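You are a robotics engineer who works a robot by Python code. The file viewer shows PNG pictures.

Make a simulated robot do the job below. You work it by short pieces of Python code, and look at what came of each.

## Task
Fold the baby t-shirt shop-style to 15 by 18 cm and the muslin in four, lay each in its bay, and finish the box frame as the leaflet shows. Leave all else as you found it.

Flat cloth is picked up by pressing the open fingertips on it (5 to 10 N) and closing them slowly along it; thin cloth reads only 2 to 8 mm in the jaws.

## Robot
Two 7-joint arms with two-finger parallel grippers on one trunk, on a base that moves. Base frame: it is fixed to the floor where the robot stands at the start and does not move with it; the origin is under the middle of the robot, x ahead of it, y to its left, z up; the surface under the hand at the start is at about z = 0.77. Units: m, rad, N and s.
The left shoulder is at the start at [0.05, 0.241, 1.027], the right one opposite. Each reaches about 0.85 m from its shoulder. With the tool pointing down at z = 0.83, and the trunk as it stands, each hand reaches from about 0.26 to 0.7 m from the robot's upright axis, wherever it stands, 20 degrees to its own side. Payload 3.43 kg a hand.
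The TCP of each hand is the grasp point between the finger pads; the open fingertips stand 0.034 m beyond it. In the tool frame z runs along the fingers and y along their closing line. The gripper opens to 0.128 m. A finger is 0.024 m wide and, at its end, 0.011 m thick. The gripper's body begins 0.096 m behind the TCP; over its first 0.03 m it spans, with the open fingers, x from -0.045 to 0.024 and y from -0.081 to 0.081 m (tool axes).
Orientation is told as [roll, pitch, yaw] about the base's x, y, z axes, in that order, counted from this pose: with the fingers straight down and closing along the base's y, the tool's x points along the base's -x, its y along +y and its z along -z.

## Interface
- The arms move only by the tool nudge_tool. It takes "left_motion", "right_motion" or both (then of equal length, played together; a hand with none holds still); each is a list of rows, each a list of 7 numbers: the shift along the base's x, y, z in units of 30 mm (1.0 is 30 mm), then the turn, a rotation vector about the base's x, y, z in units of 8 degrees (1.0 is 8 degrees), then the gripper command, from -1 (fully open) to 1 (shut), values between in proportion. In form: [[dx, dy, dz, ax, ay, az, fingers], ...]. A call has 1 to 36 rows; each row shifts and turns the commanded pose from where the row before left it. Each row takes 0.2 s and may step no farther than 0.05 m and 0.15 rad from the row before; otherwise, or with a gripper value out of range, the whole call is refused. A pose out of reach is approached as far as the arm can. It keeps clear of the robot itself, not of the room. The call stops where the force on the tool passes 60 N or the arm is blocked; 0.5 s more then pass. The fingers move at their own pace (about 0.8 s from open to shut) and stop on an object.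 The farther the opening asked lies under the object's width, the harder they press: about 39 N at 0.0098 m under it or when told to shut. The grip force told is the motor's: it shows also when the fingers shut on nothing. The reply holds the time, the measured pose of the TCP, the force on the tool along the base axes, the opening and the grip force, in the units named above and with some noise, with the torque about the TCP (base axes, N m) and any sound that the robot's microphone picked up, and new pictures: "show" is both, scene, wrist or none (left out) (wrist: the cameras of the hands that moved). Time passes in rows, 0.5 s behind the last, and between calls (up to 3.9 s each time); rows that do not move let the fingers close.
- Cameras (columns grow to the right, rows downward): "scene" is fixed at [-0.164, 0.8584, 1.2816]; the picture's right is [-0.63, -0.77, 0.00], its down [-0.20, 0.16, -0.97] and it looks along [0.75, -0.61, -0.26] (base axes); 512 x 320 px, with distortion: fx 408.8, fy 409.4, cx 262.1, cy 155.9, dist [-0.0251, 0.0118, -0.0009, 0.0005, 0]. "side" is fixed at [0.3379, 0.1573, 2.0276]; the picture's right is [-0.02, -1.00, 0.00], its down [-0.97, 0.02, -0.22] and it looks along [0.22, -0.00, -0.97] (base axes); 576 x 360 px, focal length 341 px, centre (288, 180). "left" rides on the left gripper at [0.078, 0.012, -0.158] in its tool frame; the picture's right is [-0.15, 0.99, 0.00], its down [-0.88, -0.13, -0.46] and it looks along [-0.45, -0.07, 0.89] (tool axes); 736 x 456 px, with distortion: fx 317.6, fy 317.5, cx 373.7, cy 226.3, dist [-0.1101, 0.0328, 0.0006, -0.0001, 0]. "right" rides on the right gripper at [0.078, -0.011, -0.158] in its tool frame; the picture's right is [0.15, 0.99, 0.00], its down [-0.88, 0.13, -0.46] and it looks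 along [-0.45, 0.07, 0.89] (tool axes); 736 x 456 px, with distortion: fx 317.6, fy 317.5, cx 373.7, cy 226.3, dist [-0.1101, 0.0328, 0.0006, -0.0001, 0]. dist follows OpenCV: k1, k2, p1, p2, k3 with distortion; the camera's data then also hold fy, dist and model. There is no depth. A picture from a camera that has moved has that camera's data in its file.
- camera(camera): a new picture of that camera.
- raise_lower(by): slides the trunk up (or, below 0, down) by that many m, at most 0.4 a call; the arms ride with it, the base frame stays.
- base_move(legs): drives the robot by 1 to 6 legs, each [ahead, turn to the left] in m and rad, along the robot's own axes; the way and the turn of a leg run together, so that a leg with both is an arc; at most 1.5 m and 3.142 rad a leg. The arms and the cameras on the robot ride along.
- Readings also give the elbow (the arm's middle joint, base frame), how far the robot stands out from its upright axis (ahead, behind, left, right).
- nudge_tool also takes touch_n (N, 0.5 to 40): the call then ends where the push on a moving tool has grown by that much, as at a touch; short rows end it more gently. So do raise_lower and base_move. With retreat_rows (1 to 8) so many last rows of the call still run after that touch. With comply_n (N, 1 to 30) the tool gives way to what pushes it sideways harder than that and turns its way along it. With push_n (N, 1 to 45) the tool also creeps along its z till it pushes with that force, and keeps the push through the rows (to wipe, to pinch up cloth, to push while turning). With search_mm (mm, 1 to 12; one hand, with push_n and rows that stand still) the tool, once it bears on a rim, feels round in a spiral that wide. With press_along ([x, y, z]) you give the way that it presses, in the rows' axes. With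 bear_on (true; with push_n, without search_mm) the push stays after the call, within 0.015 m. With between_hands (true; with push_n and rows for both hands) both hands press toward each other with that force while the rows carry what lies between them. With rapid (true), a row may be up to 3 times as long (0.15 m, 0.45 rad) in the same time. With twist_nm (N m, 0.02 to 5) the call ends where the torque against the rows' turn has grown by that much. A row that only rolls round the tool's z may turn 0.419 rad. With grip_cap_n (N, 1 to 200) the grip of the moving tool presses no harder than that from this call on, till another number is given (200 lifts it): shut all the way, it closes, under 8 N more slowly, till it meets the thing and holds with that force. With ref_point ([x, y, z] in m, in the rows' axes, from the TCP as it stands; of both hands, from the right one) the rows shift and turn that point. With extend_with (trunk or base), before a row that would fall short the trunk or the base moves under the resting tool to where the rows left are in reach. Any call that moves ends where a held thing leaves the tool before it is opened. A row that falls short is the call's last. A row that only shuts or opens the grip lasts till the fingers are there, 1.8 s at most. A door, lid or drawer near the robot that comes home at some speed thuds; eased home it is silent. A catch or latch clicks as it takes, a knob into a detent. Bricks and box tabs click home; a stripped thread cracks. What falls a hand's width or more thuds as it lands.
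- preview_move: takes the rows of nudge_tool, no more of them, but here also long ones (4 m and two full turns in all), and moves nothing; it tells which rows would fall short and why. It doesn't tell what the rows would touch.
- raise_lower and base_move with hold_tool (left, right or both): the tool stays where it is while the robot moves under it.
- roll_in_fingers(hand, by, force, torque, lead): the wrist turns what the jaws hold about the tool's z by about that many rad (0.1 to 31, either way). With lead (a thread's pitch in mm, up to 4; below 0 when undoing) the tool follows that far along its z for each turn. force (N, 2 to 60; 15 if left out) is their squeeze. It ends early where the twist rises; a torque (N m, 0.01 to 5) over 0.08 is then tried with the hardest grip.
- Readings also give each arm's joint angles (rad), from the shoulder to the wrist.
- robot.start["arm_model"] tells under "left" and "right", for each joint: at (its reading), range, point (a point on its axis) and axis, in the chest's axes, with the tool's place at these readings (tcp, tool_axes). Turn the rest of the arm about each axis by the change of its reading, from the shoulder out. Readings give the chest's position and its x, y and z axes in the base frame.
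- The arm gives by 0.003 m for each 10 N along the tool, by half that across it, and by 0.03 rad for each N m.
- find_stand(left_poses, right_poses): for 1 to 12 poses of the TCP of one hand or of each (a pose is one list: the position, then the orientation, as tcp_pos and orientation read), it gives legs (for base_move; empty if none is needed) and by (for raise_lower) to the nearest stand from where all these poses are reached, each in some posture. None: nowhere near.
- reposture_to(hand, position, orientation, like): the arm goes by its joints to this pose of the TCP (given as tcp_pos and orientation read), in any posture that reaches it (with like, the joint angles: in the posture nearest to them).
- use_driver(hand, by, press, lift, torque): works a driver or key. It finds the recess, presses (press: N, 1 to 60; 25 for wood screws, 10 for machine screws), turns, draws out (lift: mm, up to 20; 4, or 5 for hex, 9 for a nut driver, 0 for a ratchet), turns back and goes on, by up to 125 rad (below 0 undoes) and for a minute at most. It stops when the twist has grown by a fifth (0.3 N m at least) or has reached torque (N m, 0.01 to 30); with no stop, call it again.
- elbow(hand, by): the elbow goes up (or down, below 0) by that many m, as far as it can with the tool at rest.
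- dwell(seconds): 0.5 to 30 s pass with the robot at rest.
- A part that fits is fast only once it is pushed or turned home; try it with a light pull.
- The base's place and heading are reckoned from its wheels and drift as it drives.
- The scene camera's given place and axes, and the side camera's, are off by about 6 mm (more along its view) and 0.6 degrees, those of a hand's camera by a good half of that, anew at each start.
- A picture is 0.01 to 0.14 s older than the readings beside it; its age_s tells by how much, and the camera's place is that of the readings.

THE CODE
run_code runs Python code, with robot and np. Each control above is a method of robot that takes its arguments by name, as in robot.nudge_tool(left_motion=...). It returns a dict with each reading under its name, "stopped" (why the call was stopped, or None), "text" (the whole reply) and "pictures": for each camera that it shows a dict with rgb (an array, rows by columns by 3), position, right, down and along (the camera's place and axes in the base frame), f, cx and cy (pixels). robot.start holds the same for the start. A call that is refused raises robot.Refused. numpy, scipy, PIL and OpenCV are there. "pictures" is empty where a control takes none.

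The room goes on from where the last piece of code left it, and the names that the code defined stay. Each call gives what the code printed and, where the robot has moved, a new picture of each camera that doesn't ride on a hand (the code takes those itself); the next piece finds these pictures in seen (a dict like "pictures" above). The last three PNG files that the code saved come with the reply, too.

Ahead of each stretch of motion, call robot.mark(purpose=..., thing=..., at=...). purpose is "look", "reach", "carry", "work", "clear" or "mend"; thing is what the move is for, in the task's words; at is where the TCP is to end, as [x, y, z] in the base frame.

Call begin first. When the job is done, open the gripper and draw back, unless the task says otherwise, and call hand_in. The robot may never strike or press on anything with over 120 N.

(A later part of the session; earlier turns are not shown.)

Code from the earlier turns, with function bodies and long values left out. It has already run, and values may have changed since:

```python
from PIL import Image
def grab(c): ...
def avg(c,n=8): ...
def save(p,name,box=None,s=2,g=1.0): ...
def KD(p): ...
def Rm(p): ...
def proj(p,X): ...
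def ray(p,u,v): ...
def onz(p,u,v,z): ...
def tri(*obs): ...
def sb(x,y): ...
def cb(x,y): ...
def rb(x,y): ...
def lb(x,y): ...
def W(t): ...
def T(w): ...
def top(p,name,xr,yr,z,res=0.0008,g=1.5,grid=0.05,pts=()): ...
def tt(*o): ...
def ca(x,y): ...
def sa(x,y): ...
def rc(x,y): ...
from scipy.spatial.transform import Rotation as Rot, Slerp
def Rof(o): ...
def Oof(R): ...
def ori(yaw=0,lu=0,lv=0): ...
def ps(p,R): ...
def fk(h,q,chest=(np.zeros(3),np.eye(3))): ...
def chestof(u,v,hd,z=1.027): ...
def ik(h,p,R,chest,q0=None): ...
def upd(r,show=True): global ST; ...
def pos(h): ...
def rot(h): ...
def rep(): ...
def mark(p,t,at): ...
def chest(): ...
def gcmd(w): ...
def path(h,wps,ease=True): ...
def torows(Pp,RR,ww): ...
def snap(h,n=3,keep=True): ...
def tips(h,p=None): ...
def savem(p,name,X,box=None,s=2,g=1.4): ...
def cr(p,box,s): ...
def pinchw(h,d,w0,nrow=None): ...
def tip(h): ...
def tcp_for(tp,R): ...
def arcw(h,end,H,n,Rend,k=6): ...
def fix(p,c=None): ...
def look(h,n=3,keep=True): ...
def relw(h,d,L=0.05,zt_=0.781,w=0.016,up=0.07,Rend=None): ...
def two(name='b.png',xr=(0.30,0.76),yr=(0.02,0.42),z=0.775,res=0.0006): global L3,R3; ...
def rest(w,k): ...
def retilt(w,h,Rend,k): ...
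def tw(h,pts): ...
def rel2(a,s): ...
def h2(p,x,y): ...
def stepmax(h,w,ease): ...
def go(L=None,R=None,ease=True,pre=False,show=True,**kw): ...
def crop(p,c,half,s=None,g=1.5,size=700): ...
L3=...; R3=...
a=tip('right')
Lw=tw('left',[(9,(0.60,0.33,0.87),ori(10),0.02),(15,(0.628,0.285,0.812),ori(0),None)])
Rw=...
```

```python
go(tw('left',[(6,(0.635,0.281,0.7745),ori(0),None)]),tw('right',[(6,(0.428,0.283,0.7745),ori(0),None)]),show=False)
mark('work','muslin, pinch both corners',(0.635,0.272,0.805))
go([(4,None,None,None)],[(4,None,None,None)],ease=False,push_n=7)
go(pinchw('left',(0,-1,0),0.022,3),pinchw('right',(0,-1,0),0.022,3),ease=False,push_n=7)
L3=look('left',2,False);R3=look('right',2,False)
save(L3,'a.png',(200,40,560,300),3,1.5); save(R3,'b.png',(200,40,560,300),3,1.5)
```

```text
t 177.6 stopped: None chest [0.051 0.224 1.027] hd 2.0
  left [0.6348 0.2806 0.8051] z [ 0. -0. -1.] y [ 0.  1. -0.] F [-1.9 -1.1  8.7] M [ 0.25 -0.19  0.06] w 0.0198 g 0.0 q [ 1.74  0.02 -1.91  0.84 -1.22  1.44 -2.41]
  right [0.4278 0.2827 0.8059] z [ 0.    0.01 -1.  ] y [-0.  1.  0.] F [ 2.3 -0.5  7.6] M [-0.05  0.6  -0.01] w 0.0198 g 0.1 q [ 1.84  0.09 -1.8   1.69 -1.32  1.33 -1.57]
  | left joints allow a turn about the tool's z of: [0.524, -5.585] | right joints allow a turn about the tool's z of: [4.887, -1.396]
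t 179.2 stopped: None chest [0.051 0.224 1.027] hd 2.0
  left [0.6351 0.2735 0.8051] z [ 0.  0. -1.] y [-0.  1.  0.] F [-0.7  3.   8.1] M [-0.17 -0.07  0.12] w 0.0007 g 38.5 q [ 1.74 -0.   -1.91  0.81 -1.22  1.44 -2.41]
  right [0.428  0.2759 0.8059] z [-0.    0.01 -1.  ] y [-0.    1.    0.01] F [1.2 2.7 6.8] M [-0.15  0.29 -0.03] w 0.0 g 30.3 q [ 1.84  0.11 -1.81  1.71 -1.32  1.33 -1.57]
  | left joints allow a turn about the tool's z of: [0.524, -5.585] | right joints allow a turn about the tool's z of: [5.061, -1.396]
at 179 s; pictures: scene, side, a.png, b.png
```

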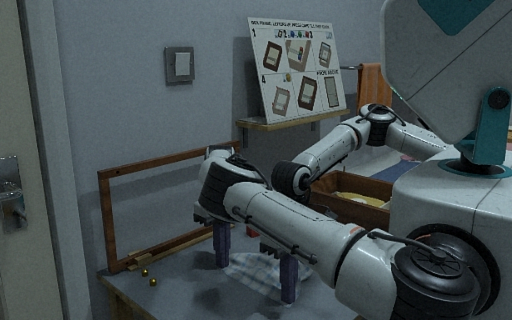

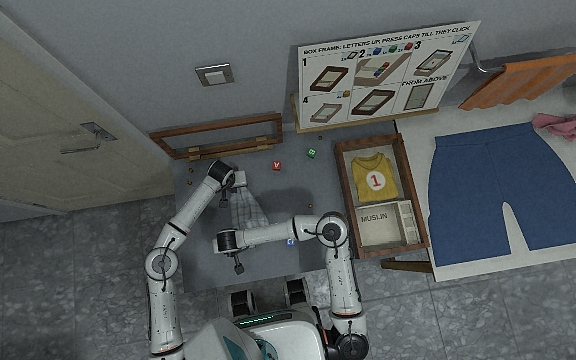

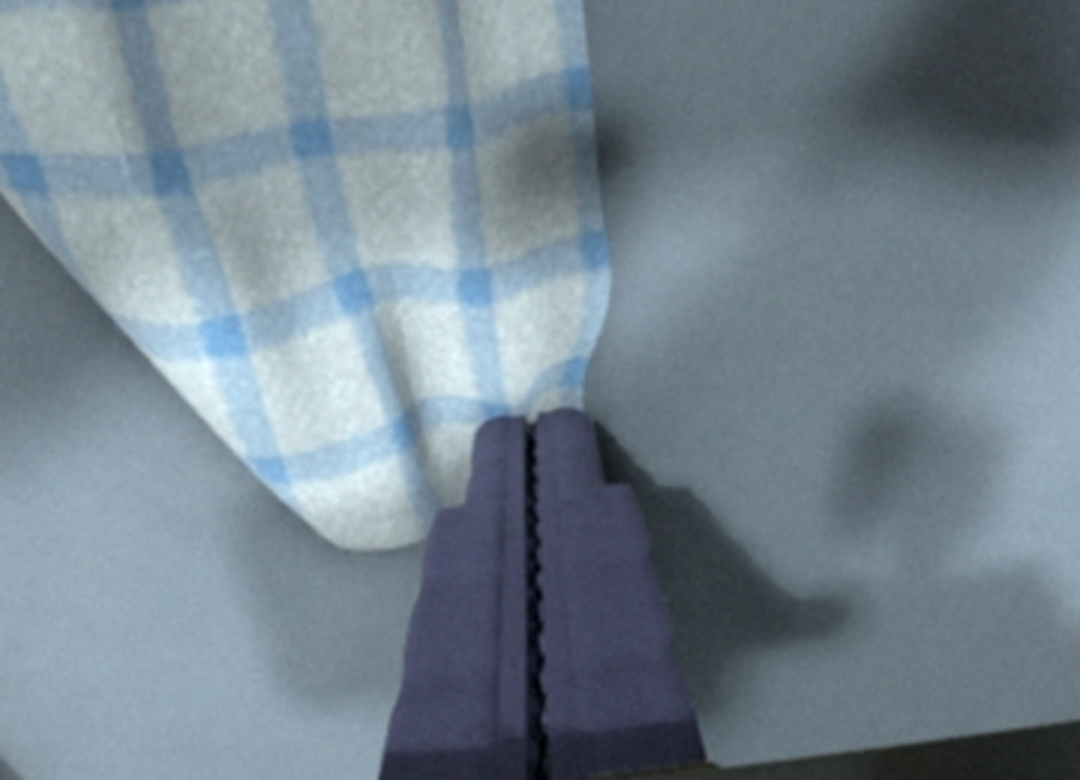

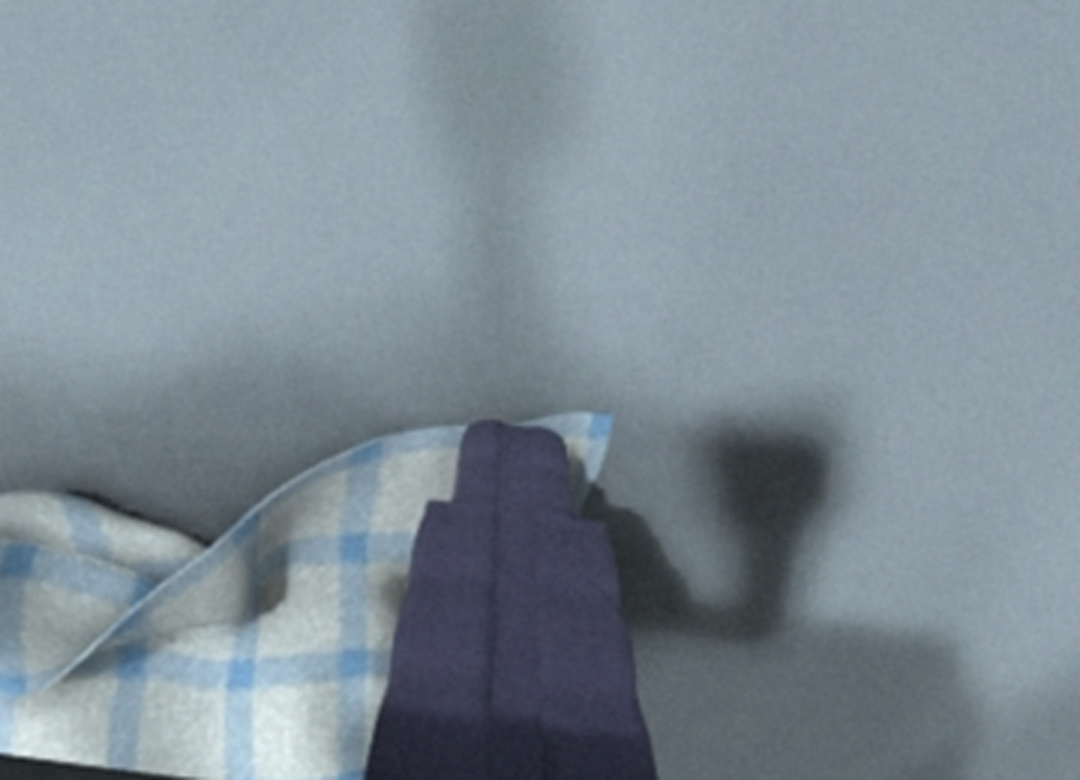

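```python
f=cr(R3,(200,40),3); cA=T(onz(*f(612,415),0.772)); print(cA,T(onz(*f(585,510),0.772)),T(onz(*f(380,441),0.774)), T(rot('right')[:,2]))
mark('mend','muslin, near-left corner missed',(0.43,0.275,0.806))
v0=cA[1]-0.007-0.014
go(None,tw('right',[(2,tip('right')+[0,0,0.011],ori(0,0,-0.6),0.0),(5,(0.431,v0,0.782),ori(0,0,-0.6),0.028),(8,(0.431,v0,0.776),ori(0,0,-0.6),0.028)]),show=False)
go(None,[(4,None,None,None)],ease=False,push_n=9)
print(T(rot('right')[:,2]))
R3=look('right',2,False); save(R3,'a.png',(200,40,560,300),3,1.5)
go(None,pinchw('right',(0,-1,0),0.028,5),ease=False,push_n=9)
R3=look('right',2,False); save(R3,'b.png',(200,40,560,300),3,1.5)
```

```text
[0.41116008 0.29599777 0.772     ] [0.43357286 0.29429312 0.772     ] [0.42338364 0.2484424  0.774     ] [-2.19634892e-05  6.99990838e-03 -9.99975500e-01]
t 182.4 stopped: None chest [0.051 0.224 1.027] hd 2.0
  left [0.6351 0.2734 0.8052] z [ 0.  0. -1.] y [-0.  1.  0.] F [-0.4  2.9  7.8] M [-0.19 -0.05  0.12] w 0.0007 g 39.3 q [ 1.74 -0.   -1.91  0.81 -1.22  1.44 -2.41]
  right [0.4305 0.2739 0.806 ] z [ 0.   -0.01 -1.  ] y [-0.    1.   -0.01] F [-0.2 -2.6 10.1] M [ 0.1   0.25 -0.05] w 0.0277 g 0.0 q [ 1.84  0.1  -1.81  1.7  -1.32  1.35 -1.58]
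  | right joints allow a turn about the tool's z of: [4.887, -1.396]
[ 0.00202815 -0.00899356 -0.9999575 ]
t 184.4 stopped: None chest [0.051 0.224 1.027] hd 2.0
  left [0.635  0.2734 0.8052] z [ 0.  0. -1.] y [-0.  1.  0.] F [-0.5  2.3  6.8] M [-0.2  -0.05  0.12] w 0.0007 g 39.0 q [ 1.74 -0.   -1.91  0.81 -1.22  1.44 -2.41]
  right [0.4311 0.2643 0.8058] z [ 0.   -0.01 -1.  ] y [-0.01  1.   -0.01] F [ 0.8  2.7 10.8] M [-0.11  0.2  -0.15] w 0.0 g 30.4 q [ 1.85  0.14 -1.81  1.73 -1.33  1.34 -1.58]
  | right joints allow a turn about the tool's z of: [5.061, -1.396]
at 184 s; pictures: scene, side, a.png, b.png
```

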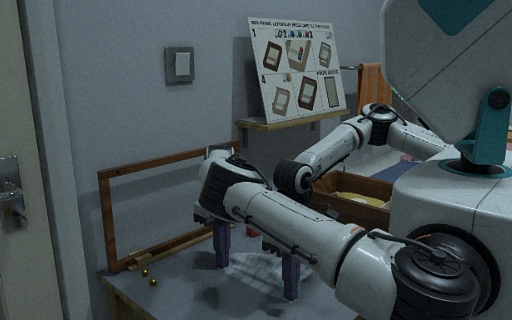

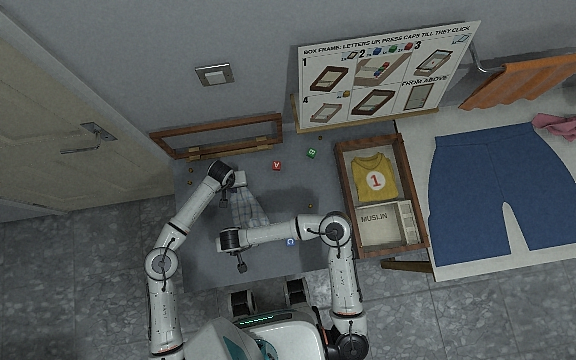

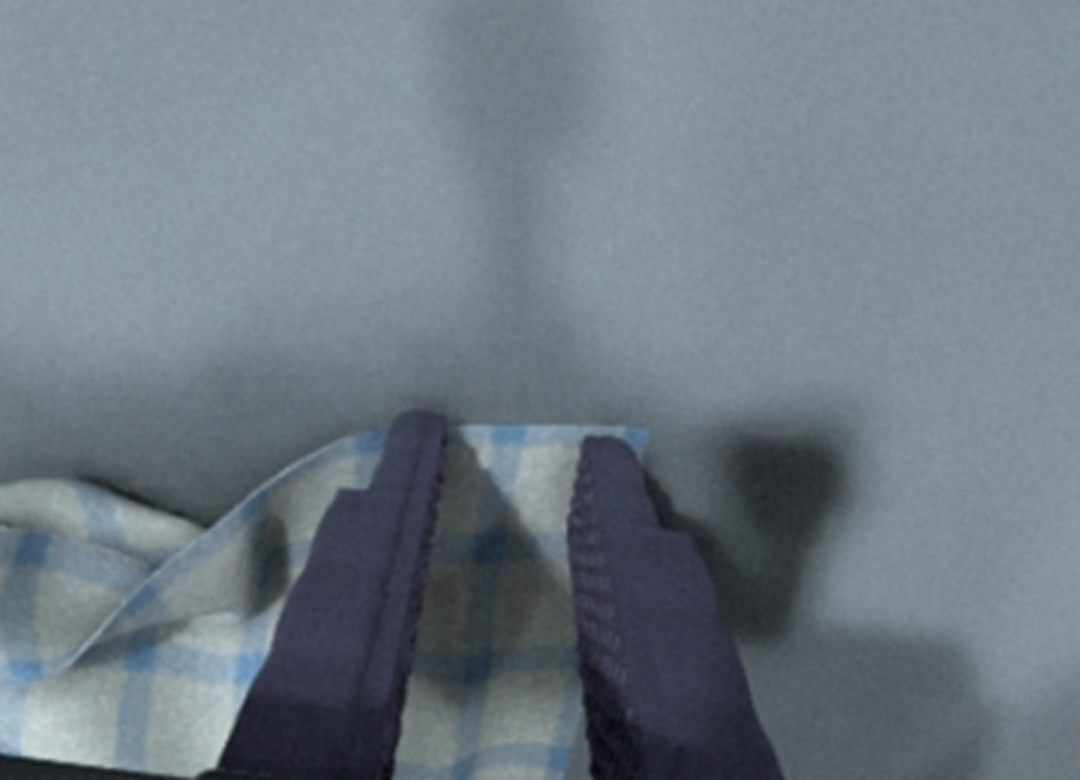

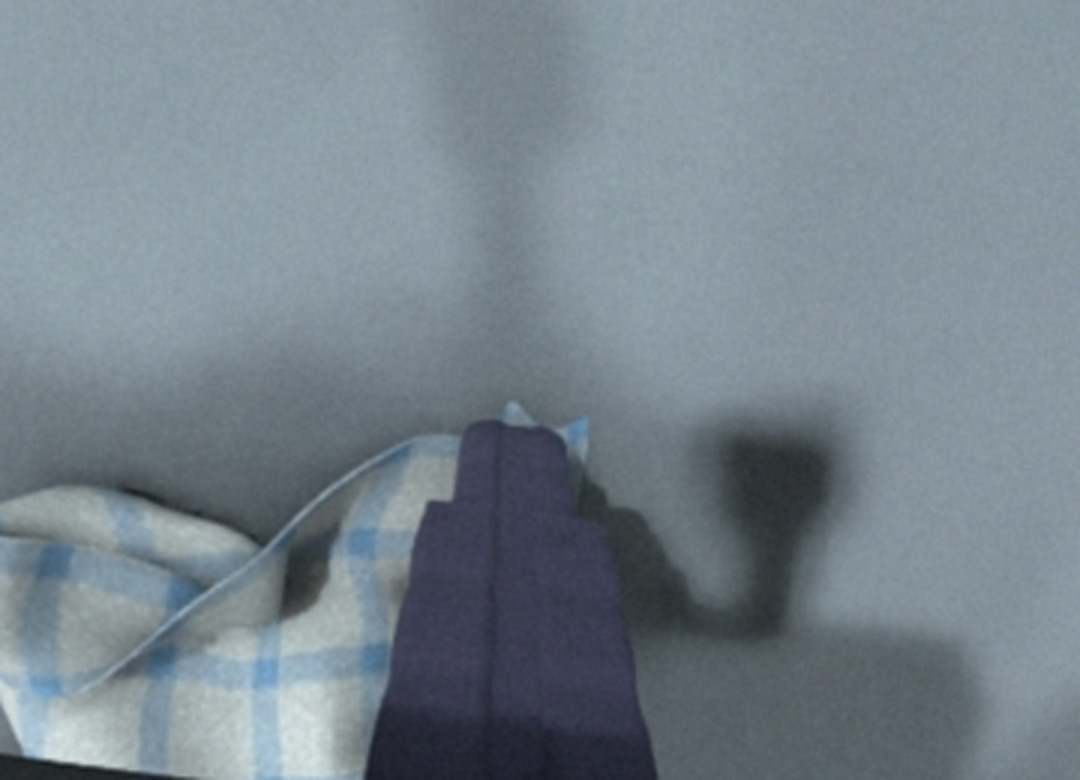

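```python
f=cr(R3,(200,40),3); cA=T(onz(*f(588,418),0.772)); print(cA)
v0=cA[1]-0.006-0.018
def level(h,Rw_):
    """orientation to ask for so that the measured tool ends at Rw_ (rows are relative)"""
    return Rw_
go(None,tw('right',[(2,tip('right')+[0,0,0.012],None or rot('right'),0.0),(5,(0.434,v0,0.785),ori(0),0.036),(8,(0.434,v0,0.777),ori(0),0.036)]),show=False)
print(T(rot('right')[:,2]))
go(None,[(4,None,ori(0),None)],ease=False,push_n=9)
print(T(rot('right')[:,2]))
R3=look('right',2,False); save(R3,'a.png',(200,40,560,300),3,1.5)
```

```text
[0.41566684 0.27921976 0.772     ]
[-0.00202697 -0.00699217 -0.9999735 ]
t 187.7 stopped: None chest [0.051 0.224 1.027] hd 2.0
  left [0.6351 0.2734 0.8051] z [ 0.  0. -1.] y [-0.  1.  0.] F [-0.5  2.9  7.9] M [-0.17 -0.05  0.11] w 0.0007 g 39.8 q [ 1.74 -0.   -1.91  0.81 -1.22  1.44 -2.41]
  right [0.4335 0.2529 0.8059] z [-0.    0.01 -1.  ] y [0. 1. 0.] F [-1.  -0.6  9.5] M [-0.12 -0.09  0.09] w 0.036 g 0.0 q [ 1.84  0.18 -1.81  1.76 -1.34  1.34 -1.58]
  | right joints allow a turn about the tool's z of: [5.061, -1.396]
[-0.00198065  0.00500767 -0.9999855 ]
at 188 s; pictures: scene, side, a.png
```

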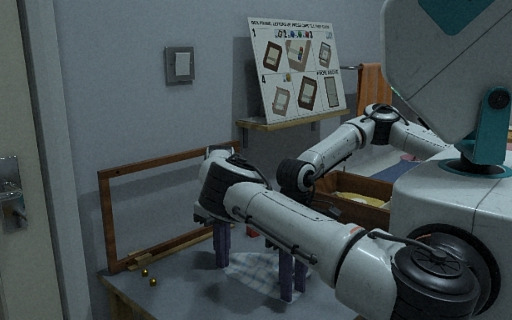

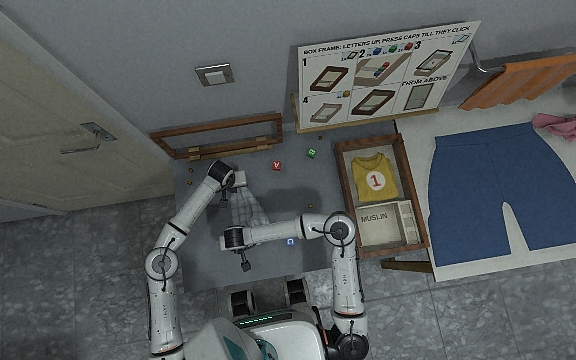

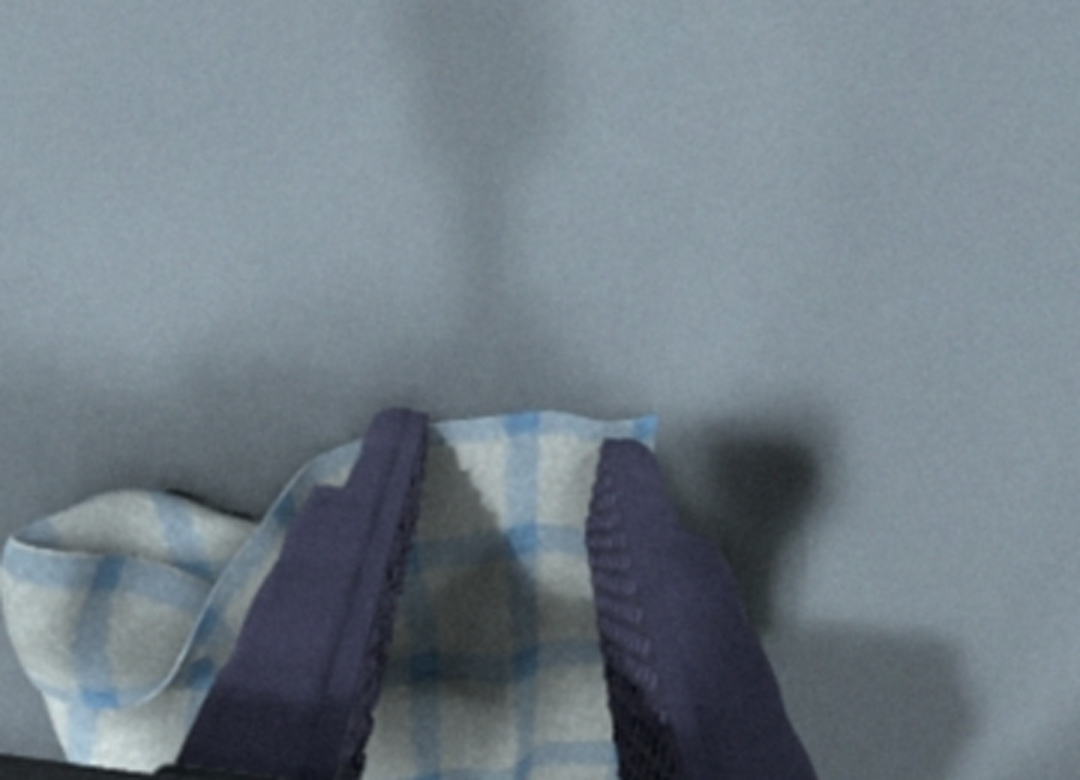

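```python
p=pos('right'); Rn=Rot.from_rotvec(W([-0.003,0,0])).as_matrix()@rot('right')
go(None,[(1,p,Rn,0.036),(7,p,Rn,0.012),(8,p,Rn,0.0),(11,p,Rn,0.0)],ease=False,push_n=9)
R3=look('right',2,False); save(R3,'b.png',(200,40,560,300),3,1.5)
print(T(rot('right')[:,2]))
```

```text
t 200.4 stopped: None chest [0.051 0.224 1.027] hd 2.0
  left [0.6351 0.2734 0.8052] z [ 0.  0. -1.] y [-0.  1.  0.] F [-0.5  2.8  7.8] M [-0.21 -0.05  0.12] w 0.0007 g 38.9 q [ 1.74 -0.   -1.91  0.81 -1.22  1.44 -2.41]
  right [0.4339 0.2537 0.806 ] z [-0.    0.01 -1.  ] y [0. 1. 0.] F [-0.5  1.5  9.7] M [ 0.04 -0.04  0.07] w 0.0047 g 9.6 q [ 1.84  0.18 -1.8   1.75 -1.34  1.34 -1.59]
  | right joints allow a turn about the tool's z of: [5.061, -1.396]
[-0.00199066  0.0050037  -0.9999855 ]
at 200 s; pictures: scene, side, b.png
```

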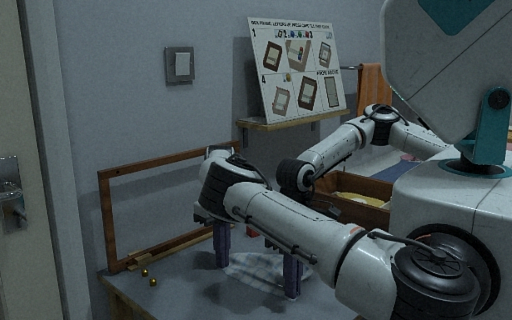

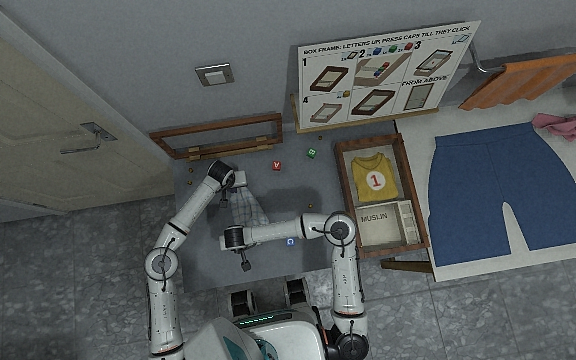

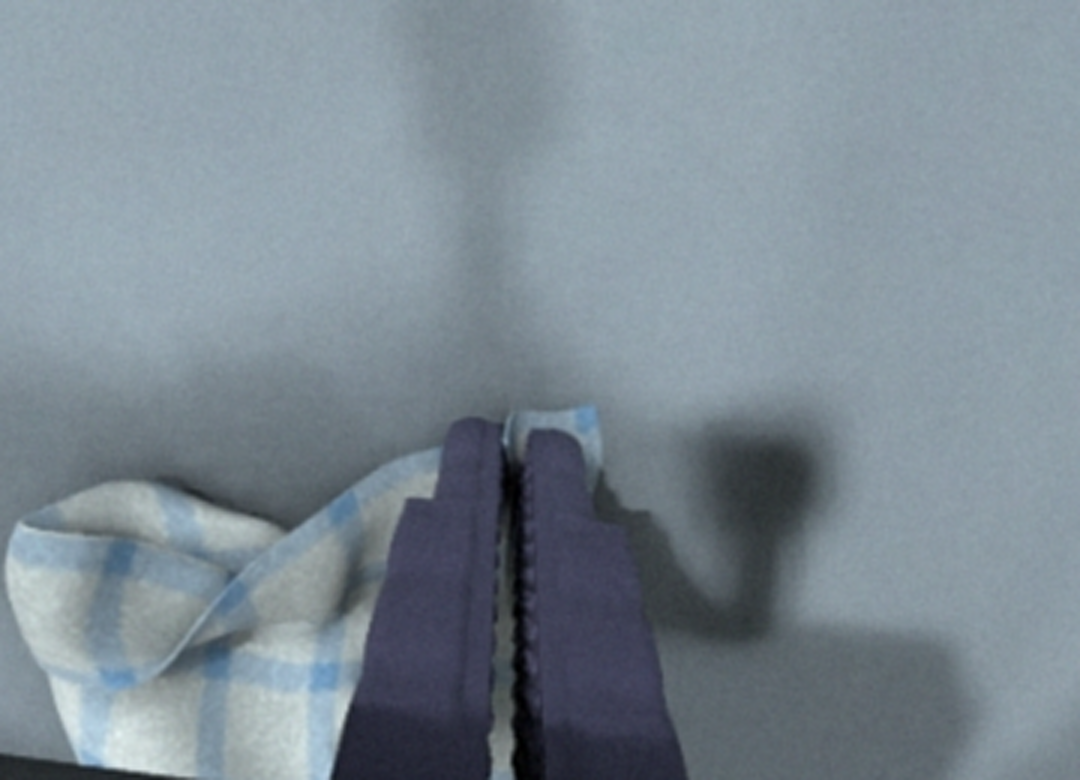

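```python
Lw=tw('left',[(5,(0.632,0.262,0.84),ori(0,4,-3),None),(16,(0.605,0.24,1.03),ori(0,12,-8),None)])
Rw=tw('right',[(5,(0.430,0.252,0.835),ori(0,0,3),None),(16,(0.401,0.24,1.015),ori(0,0,8),None)])
if 'every' in go(Lw,Rw,pre=True):
    mark('work','muslin, hang it from two corners',Lw[-1][1])
    go(Lw,Rw)
    L3=look('left',1,False);R3=look('right',1,False)
    save(L3,'a.png',(150,0,600,320),3,1.6); save(R3,'b.png',(150,0,600,320),3,1.6)
    save(avg('scene',1),'c.png',(170,130,370,320),5,1.8)
```

```text
preview (16 rows): every row is in reach
t 204.1 stopped: None chest [0.052 0.224 1.026] hd 2.0
  left [0.5977 0.2438 1.0588] z [ 0.2  -0.14 -0.97] y [ 0.02  0.99 -0.14] F [-1.2 -1.9 -2.8] M [ 0.33 -0.42  0.07] w 0.0007 g 39.1 q [ 2.16  0.09 -1.7   0.95 -1.1   1.6  -2.29]
  right [0.4003 0.2345 1.0446] z [ 0.    0.14 -0.99] y [0.   0.99 0.14] F [2.2 0.3 0.8] M [-0.08  0.37 -0.05] w 0.0018 g 38.9 q [ 2.17  0.32 -1.45  1.66 -0.95  1.66 -1.65]
  | left joints allow a turn about the tool's z of: [0.698, -5.585] | right joints allow a turn about the tool's z of: [5.411, -1.396]
at 205 s; pictures: scene, side, a.png, b.png, c.png
```

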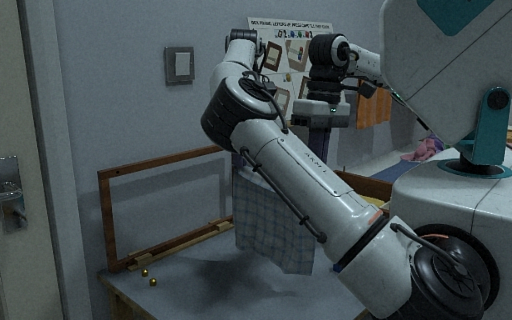

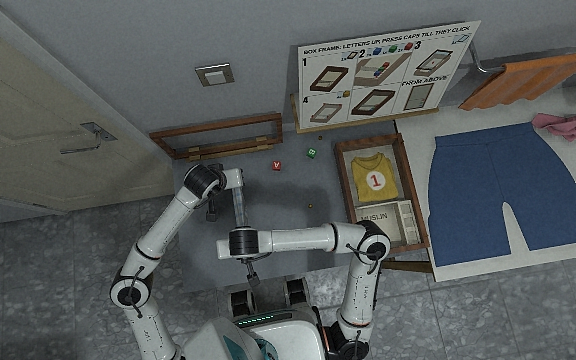

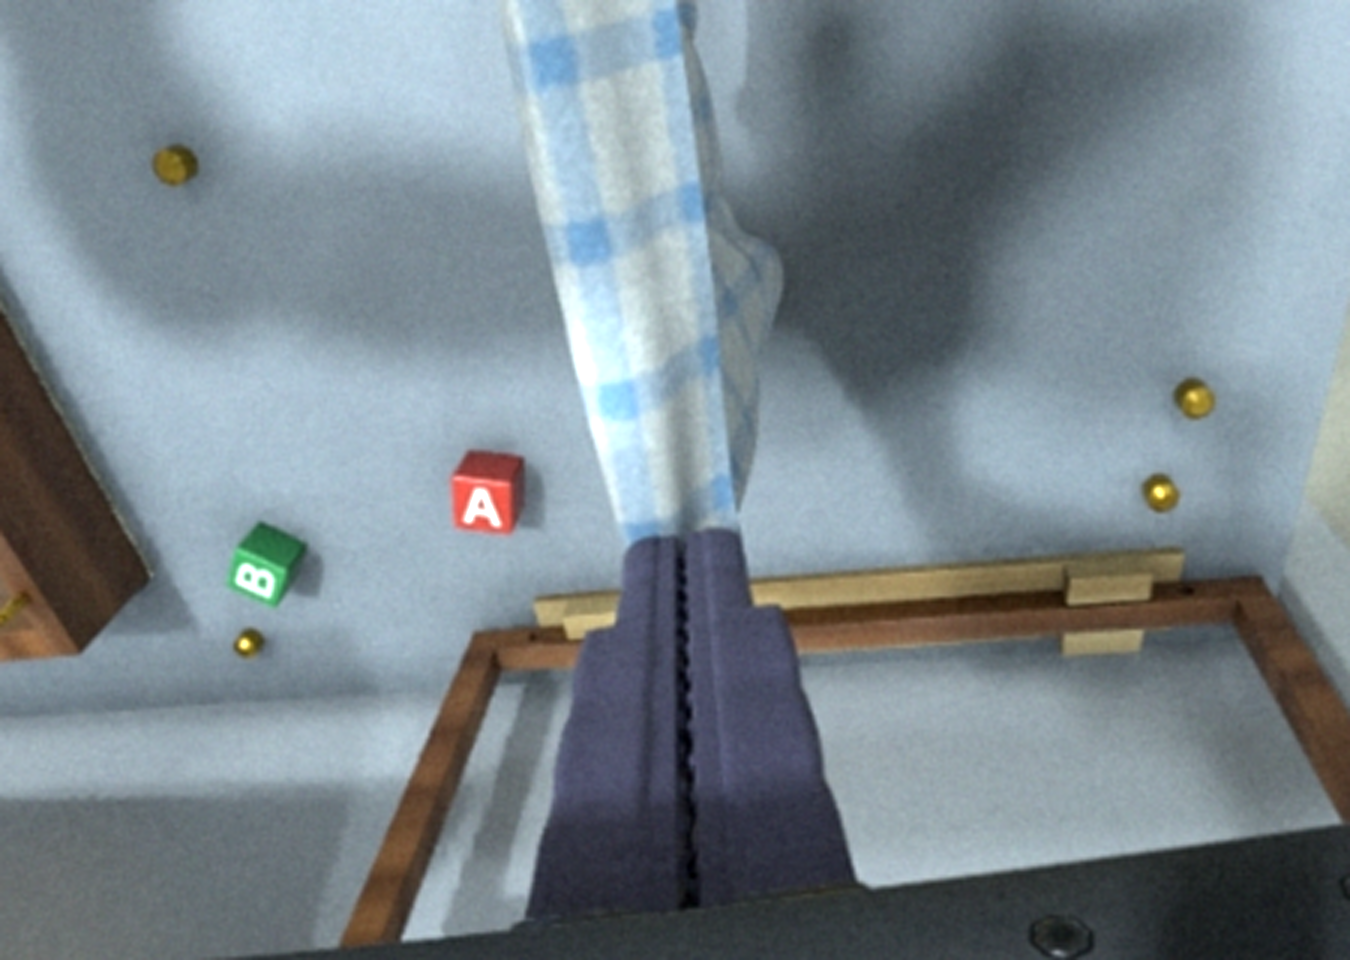

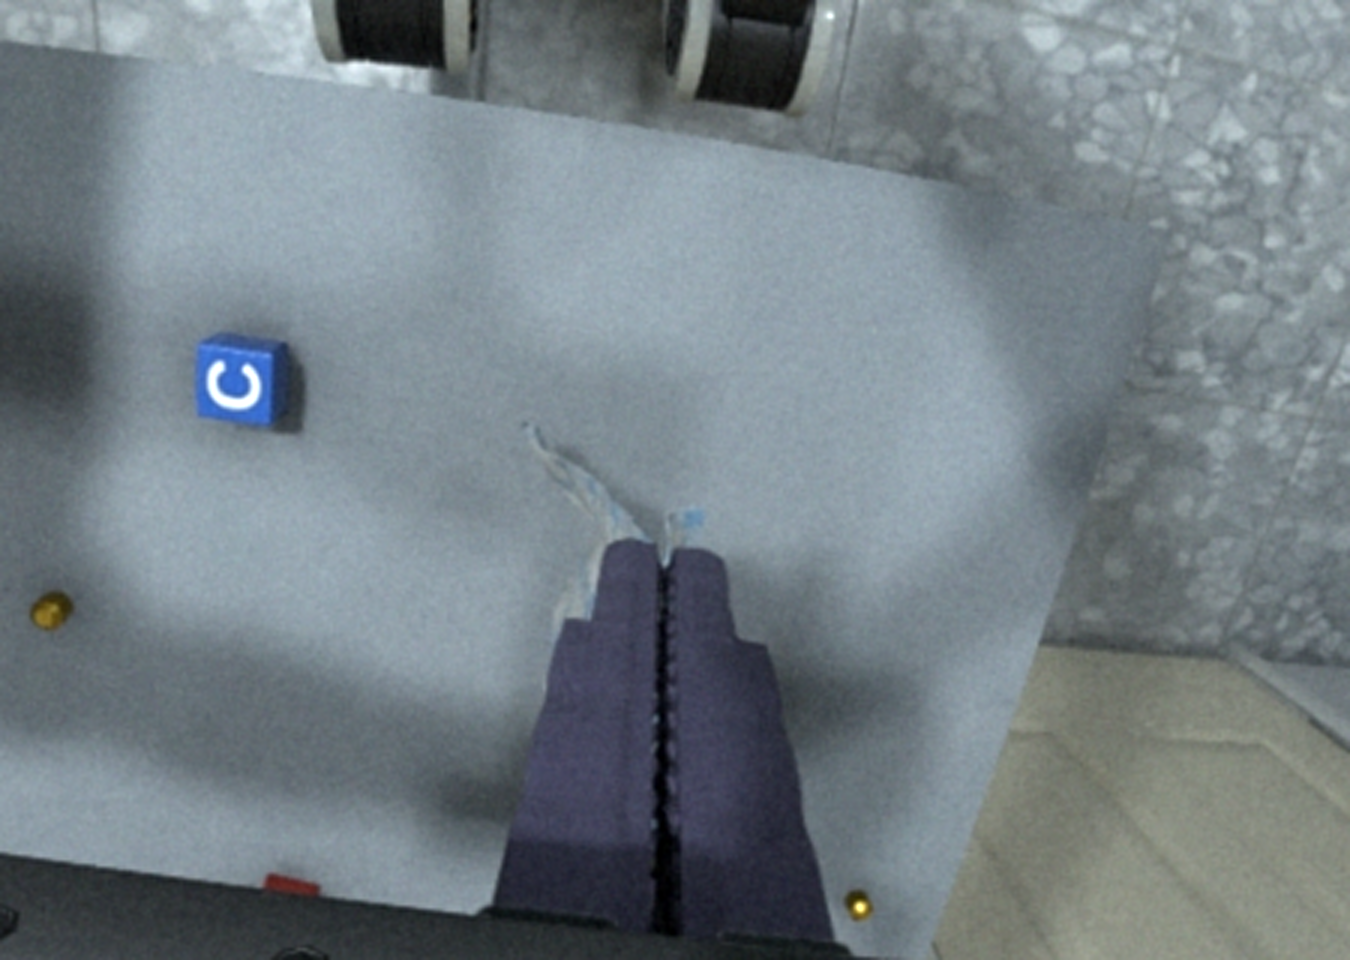

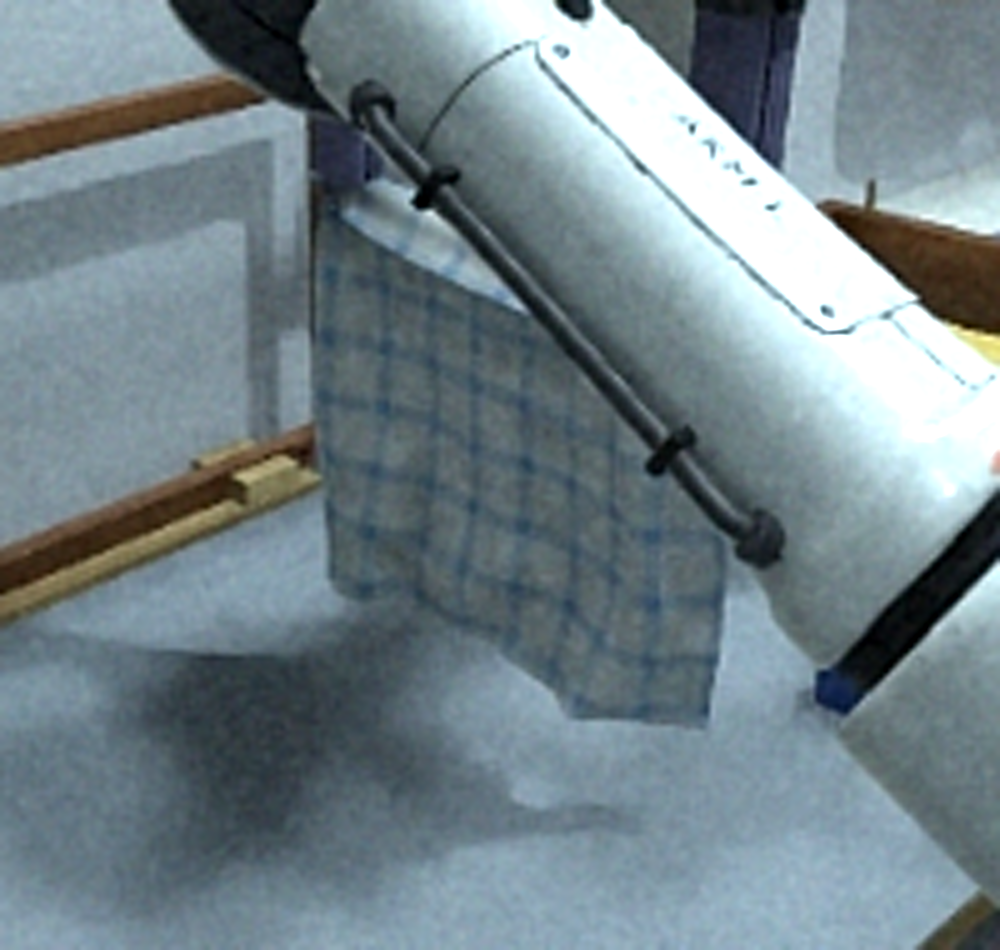

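```python
Lw=tw('left',[(8,(0.605,0.385,1.015),ori(0,10,0),None),(12,(0.605,0.385,0.975),ori(0,10,0),None),(19,(0.605,0.285,0.885),ori(0,10,-5),None),(27,(0.605,0.165,0.815),ori(0,10,-12),None)])
Rw=tw('right',[(8,(0.401,0.385,1.0),ori(0,0,22),None),(12,(0.401,0.385,0.96),ori(0,0,22),None),(19,(0.401,0.295,0.877),ori(0,0,8),None),(27,(0.401,0.185,0.812),ori(0,0,-12),None)])
if 'every' in go(Lw,Rw,pre=True):
    mark('work','muslin, spread it flat',Lw[-1][1])
    go(Lw,Rw)
    two('a.png',(0.34,0.68),(0.12,0.46),0.772,0.0005)
    save(avg('scene',2),'c.png',(150,210,370,320),7,1.8)
    top(avg('side',6),'b.png',(0.30,0.72),(0.05,0.48),0.772,0.0005,grid=0.02)
```

```text
preview (27 rows): every row is in reach
t 211.0 stopped: None chest [0.052 0.224 1.027] hd 2.0
  left [0.5992 0.1721 0.8472] z [ 0.18 -0.21 -0.96] y [ 0.01  0.98 -0.21] F [-2.5 -0.7 -0.2] M [ 0.16 -0.42  0.15] w 0.0007 g 38.8 q [ 1.83  0.04 -1.82  1.18 -1.3   1.19 -2.07]
  right [0.4017 0.1925 0.8448] z [-0.   -0.21 -0.98] y [-0.    0.98 -0.21] F [ 0.2 -0.4  2.6] M [ 0.13  0.09 -0.02] w 0.0018 g 38.5 q [ 1.99  0.2  -1.83  1.88 -1.2   1.52 -1.54]
  | left joints allow a turn about the tool's z of: [0.873, -5.411] | right joints allow a turn about the tool's z of: [4.887, -1.571]
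at 211 s; pictures: scene, side, a.png, c.png, b.png
```

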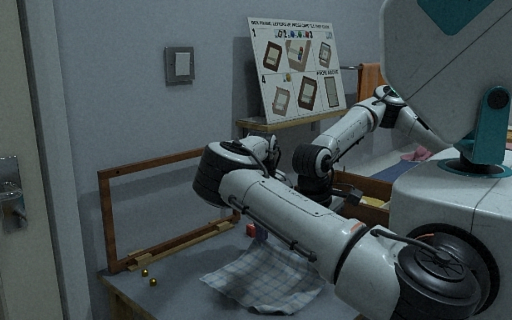

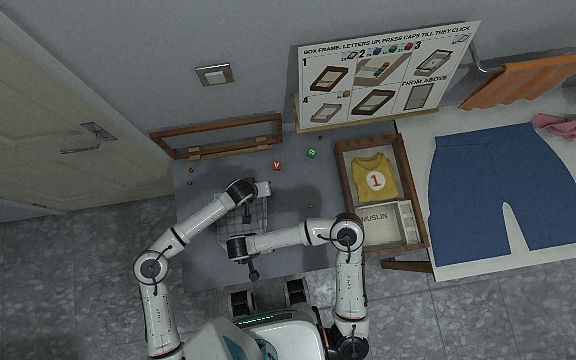

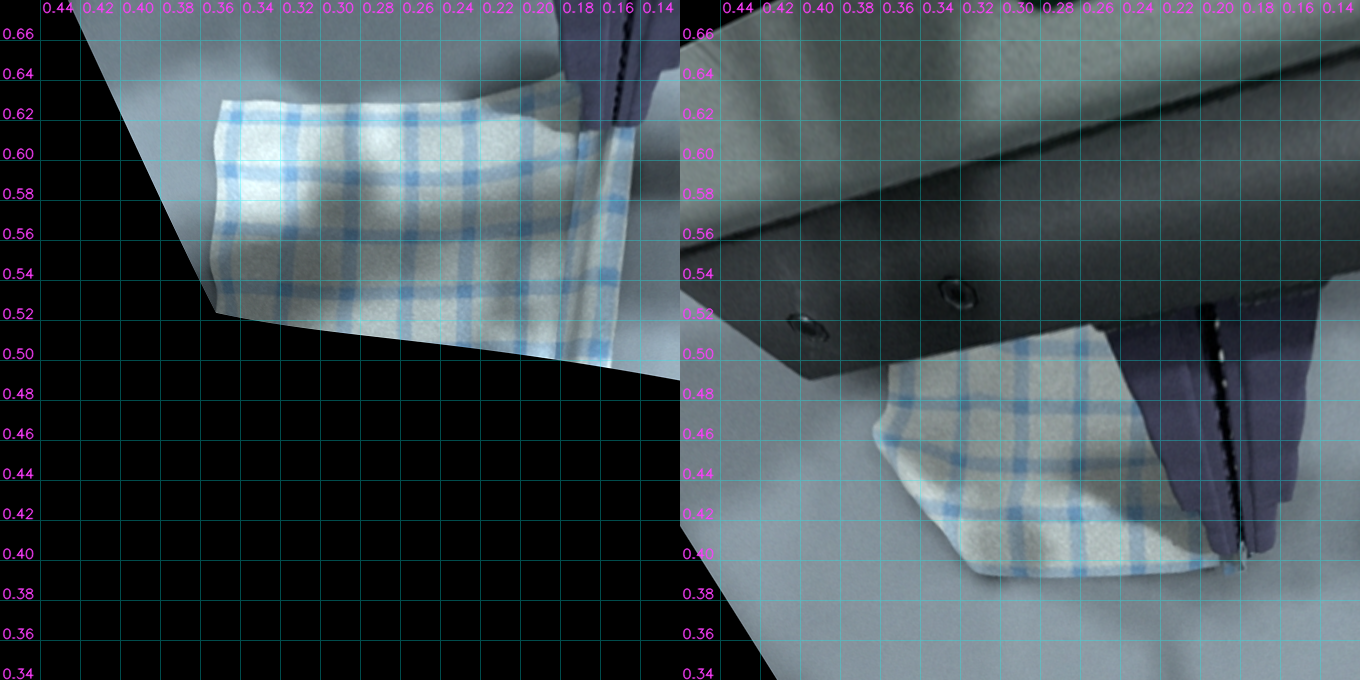

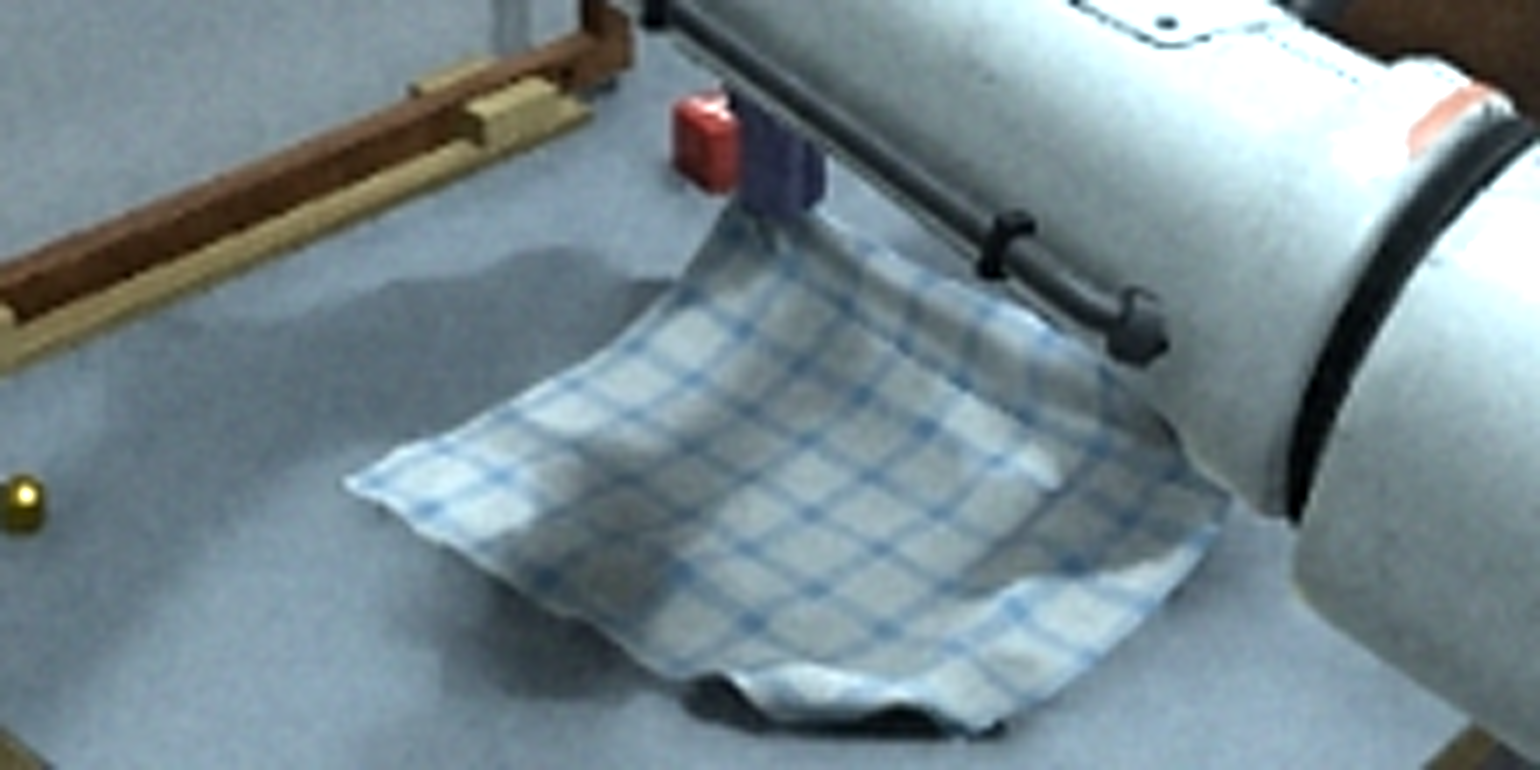

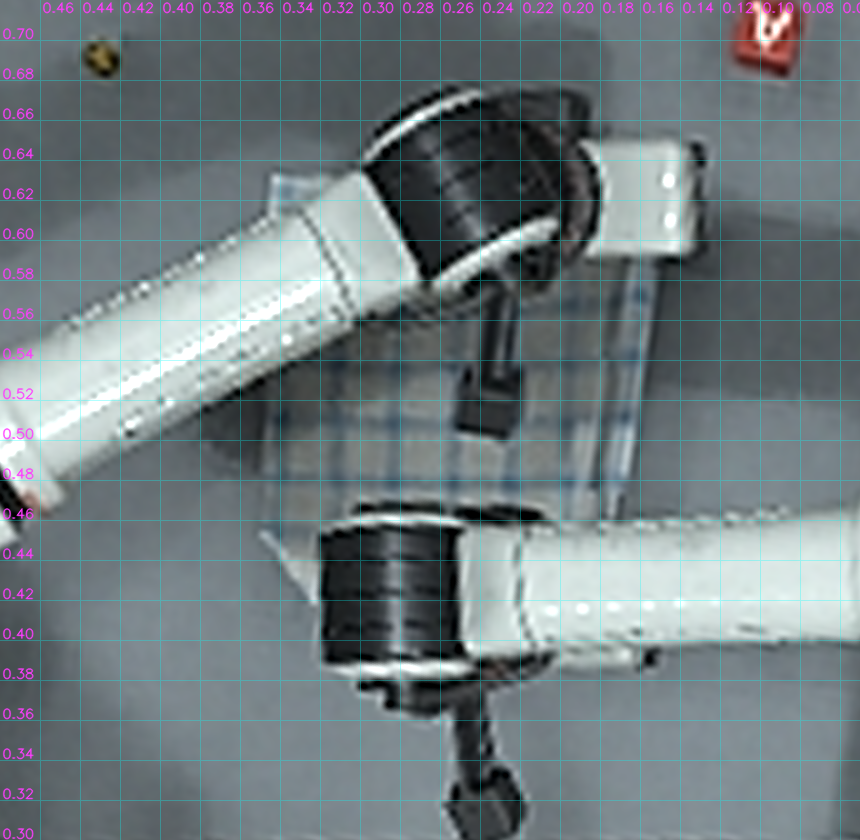

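```python
import inspect
rep()
```

```text
t 211.0 stopped: None chest [0.052 0.224 1.027] hd 2.0
  left [0.5992 0.1721 0.8472] z [ 0.18 -0.21 -0.96] y [ 0.01  0.98 -0.21] F [-2.5 -0.7 -0.2] M [ 0.16 -0.42  0.15] w 0.0007 g 38.8 q [ 1.83  0.04 -1.82  1.18 -1.3   1.19 -2.07]
  right [0.4017 0.1925 0.8448] z [-0.   -0.21 -0.98] y [-0.    0.98 -0.21] F [ 0.2 -0.4  2.6] M [ 0.13  0.09 -0.02] w 0.0018 g 38.5 q [ 1.99  0.2  -1.83  1.88 -1.2   1.52 -1.54]
  | left joints allow a turn about the tool's z of: [0.873, -5.411] | right joints allow a turn about the tool's z of: [4.887, -1.571]
at 211 s; pictures: none, as the robot has not moved
```

```python
S=avg('side',6); C=avg('scene',6)
top(S,'a.png',(0.28,0.86),(-0.42,0.52),0.775,res=0.0009)
two('b.png',(0.34,0.68),(0.06,0.44),0.775,0.0006)
Image.fromarray(np.vstack([np.clip(L3['rgb']*1.3,0,255).astype(np.uint8),np.clip(R3['rgb']*1.3,0,255).astype(np.uint8)])).save('c.png')
```

```text
at 211 s; pictures: a.png, b.png, c.png
```

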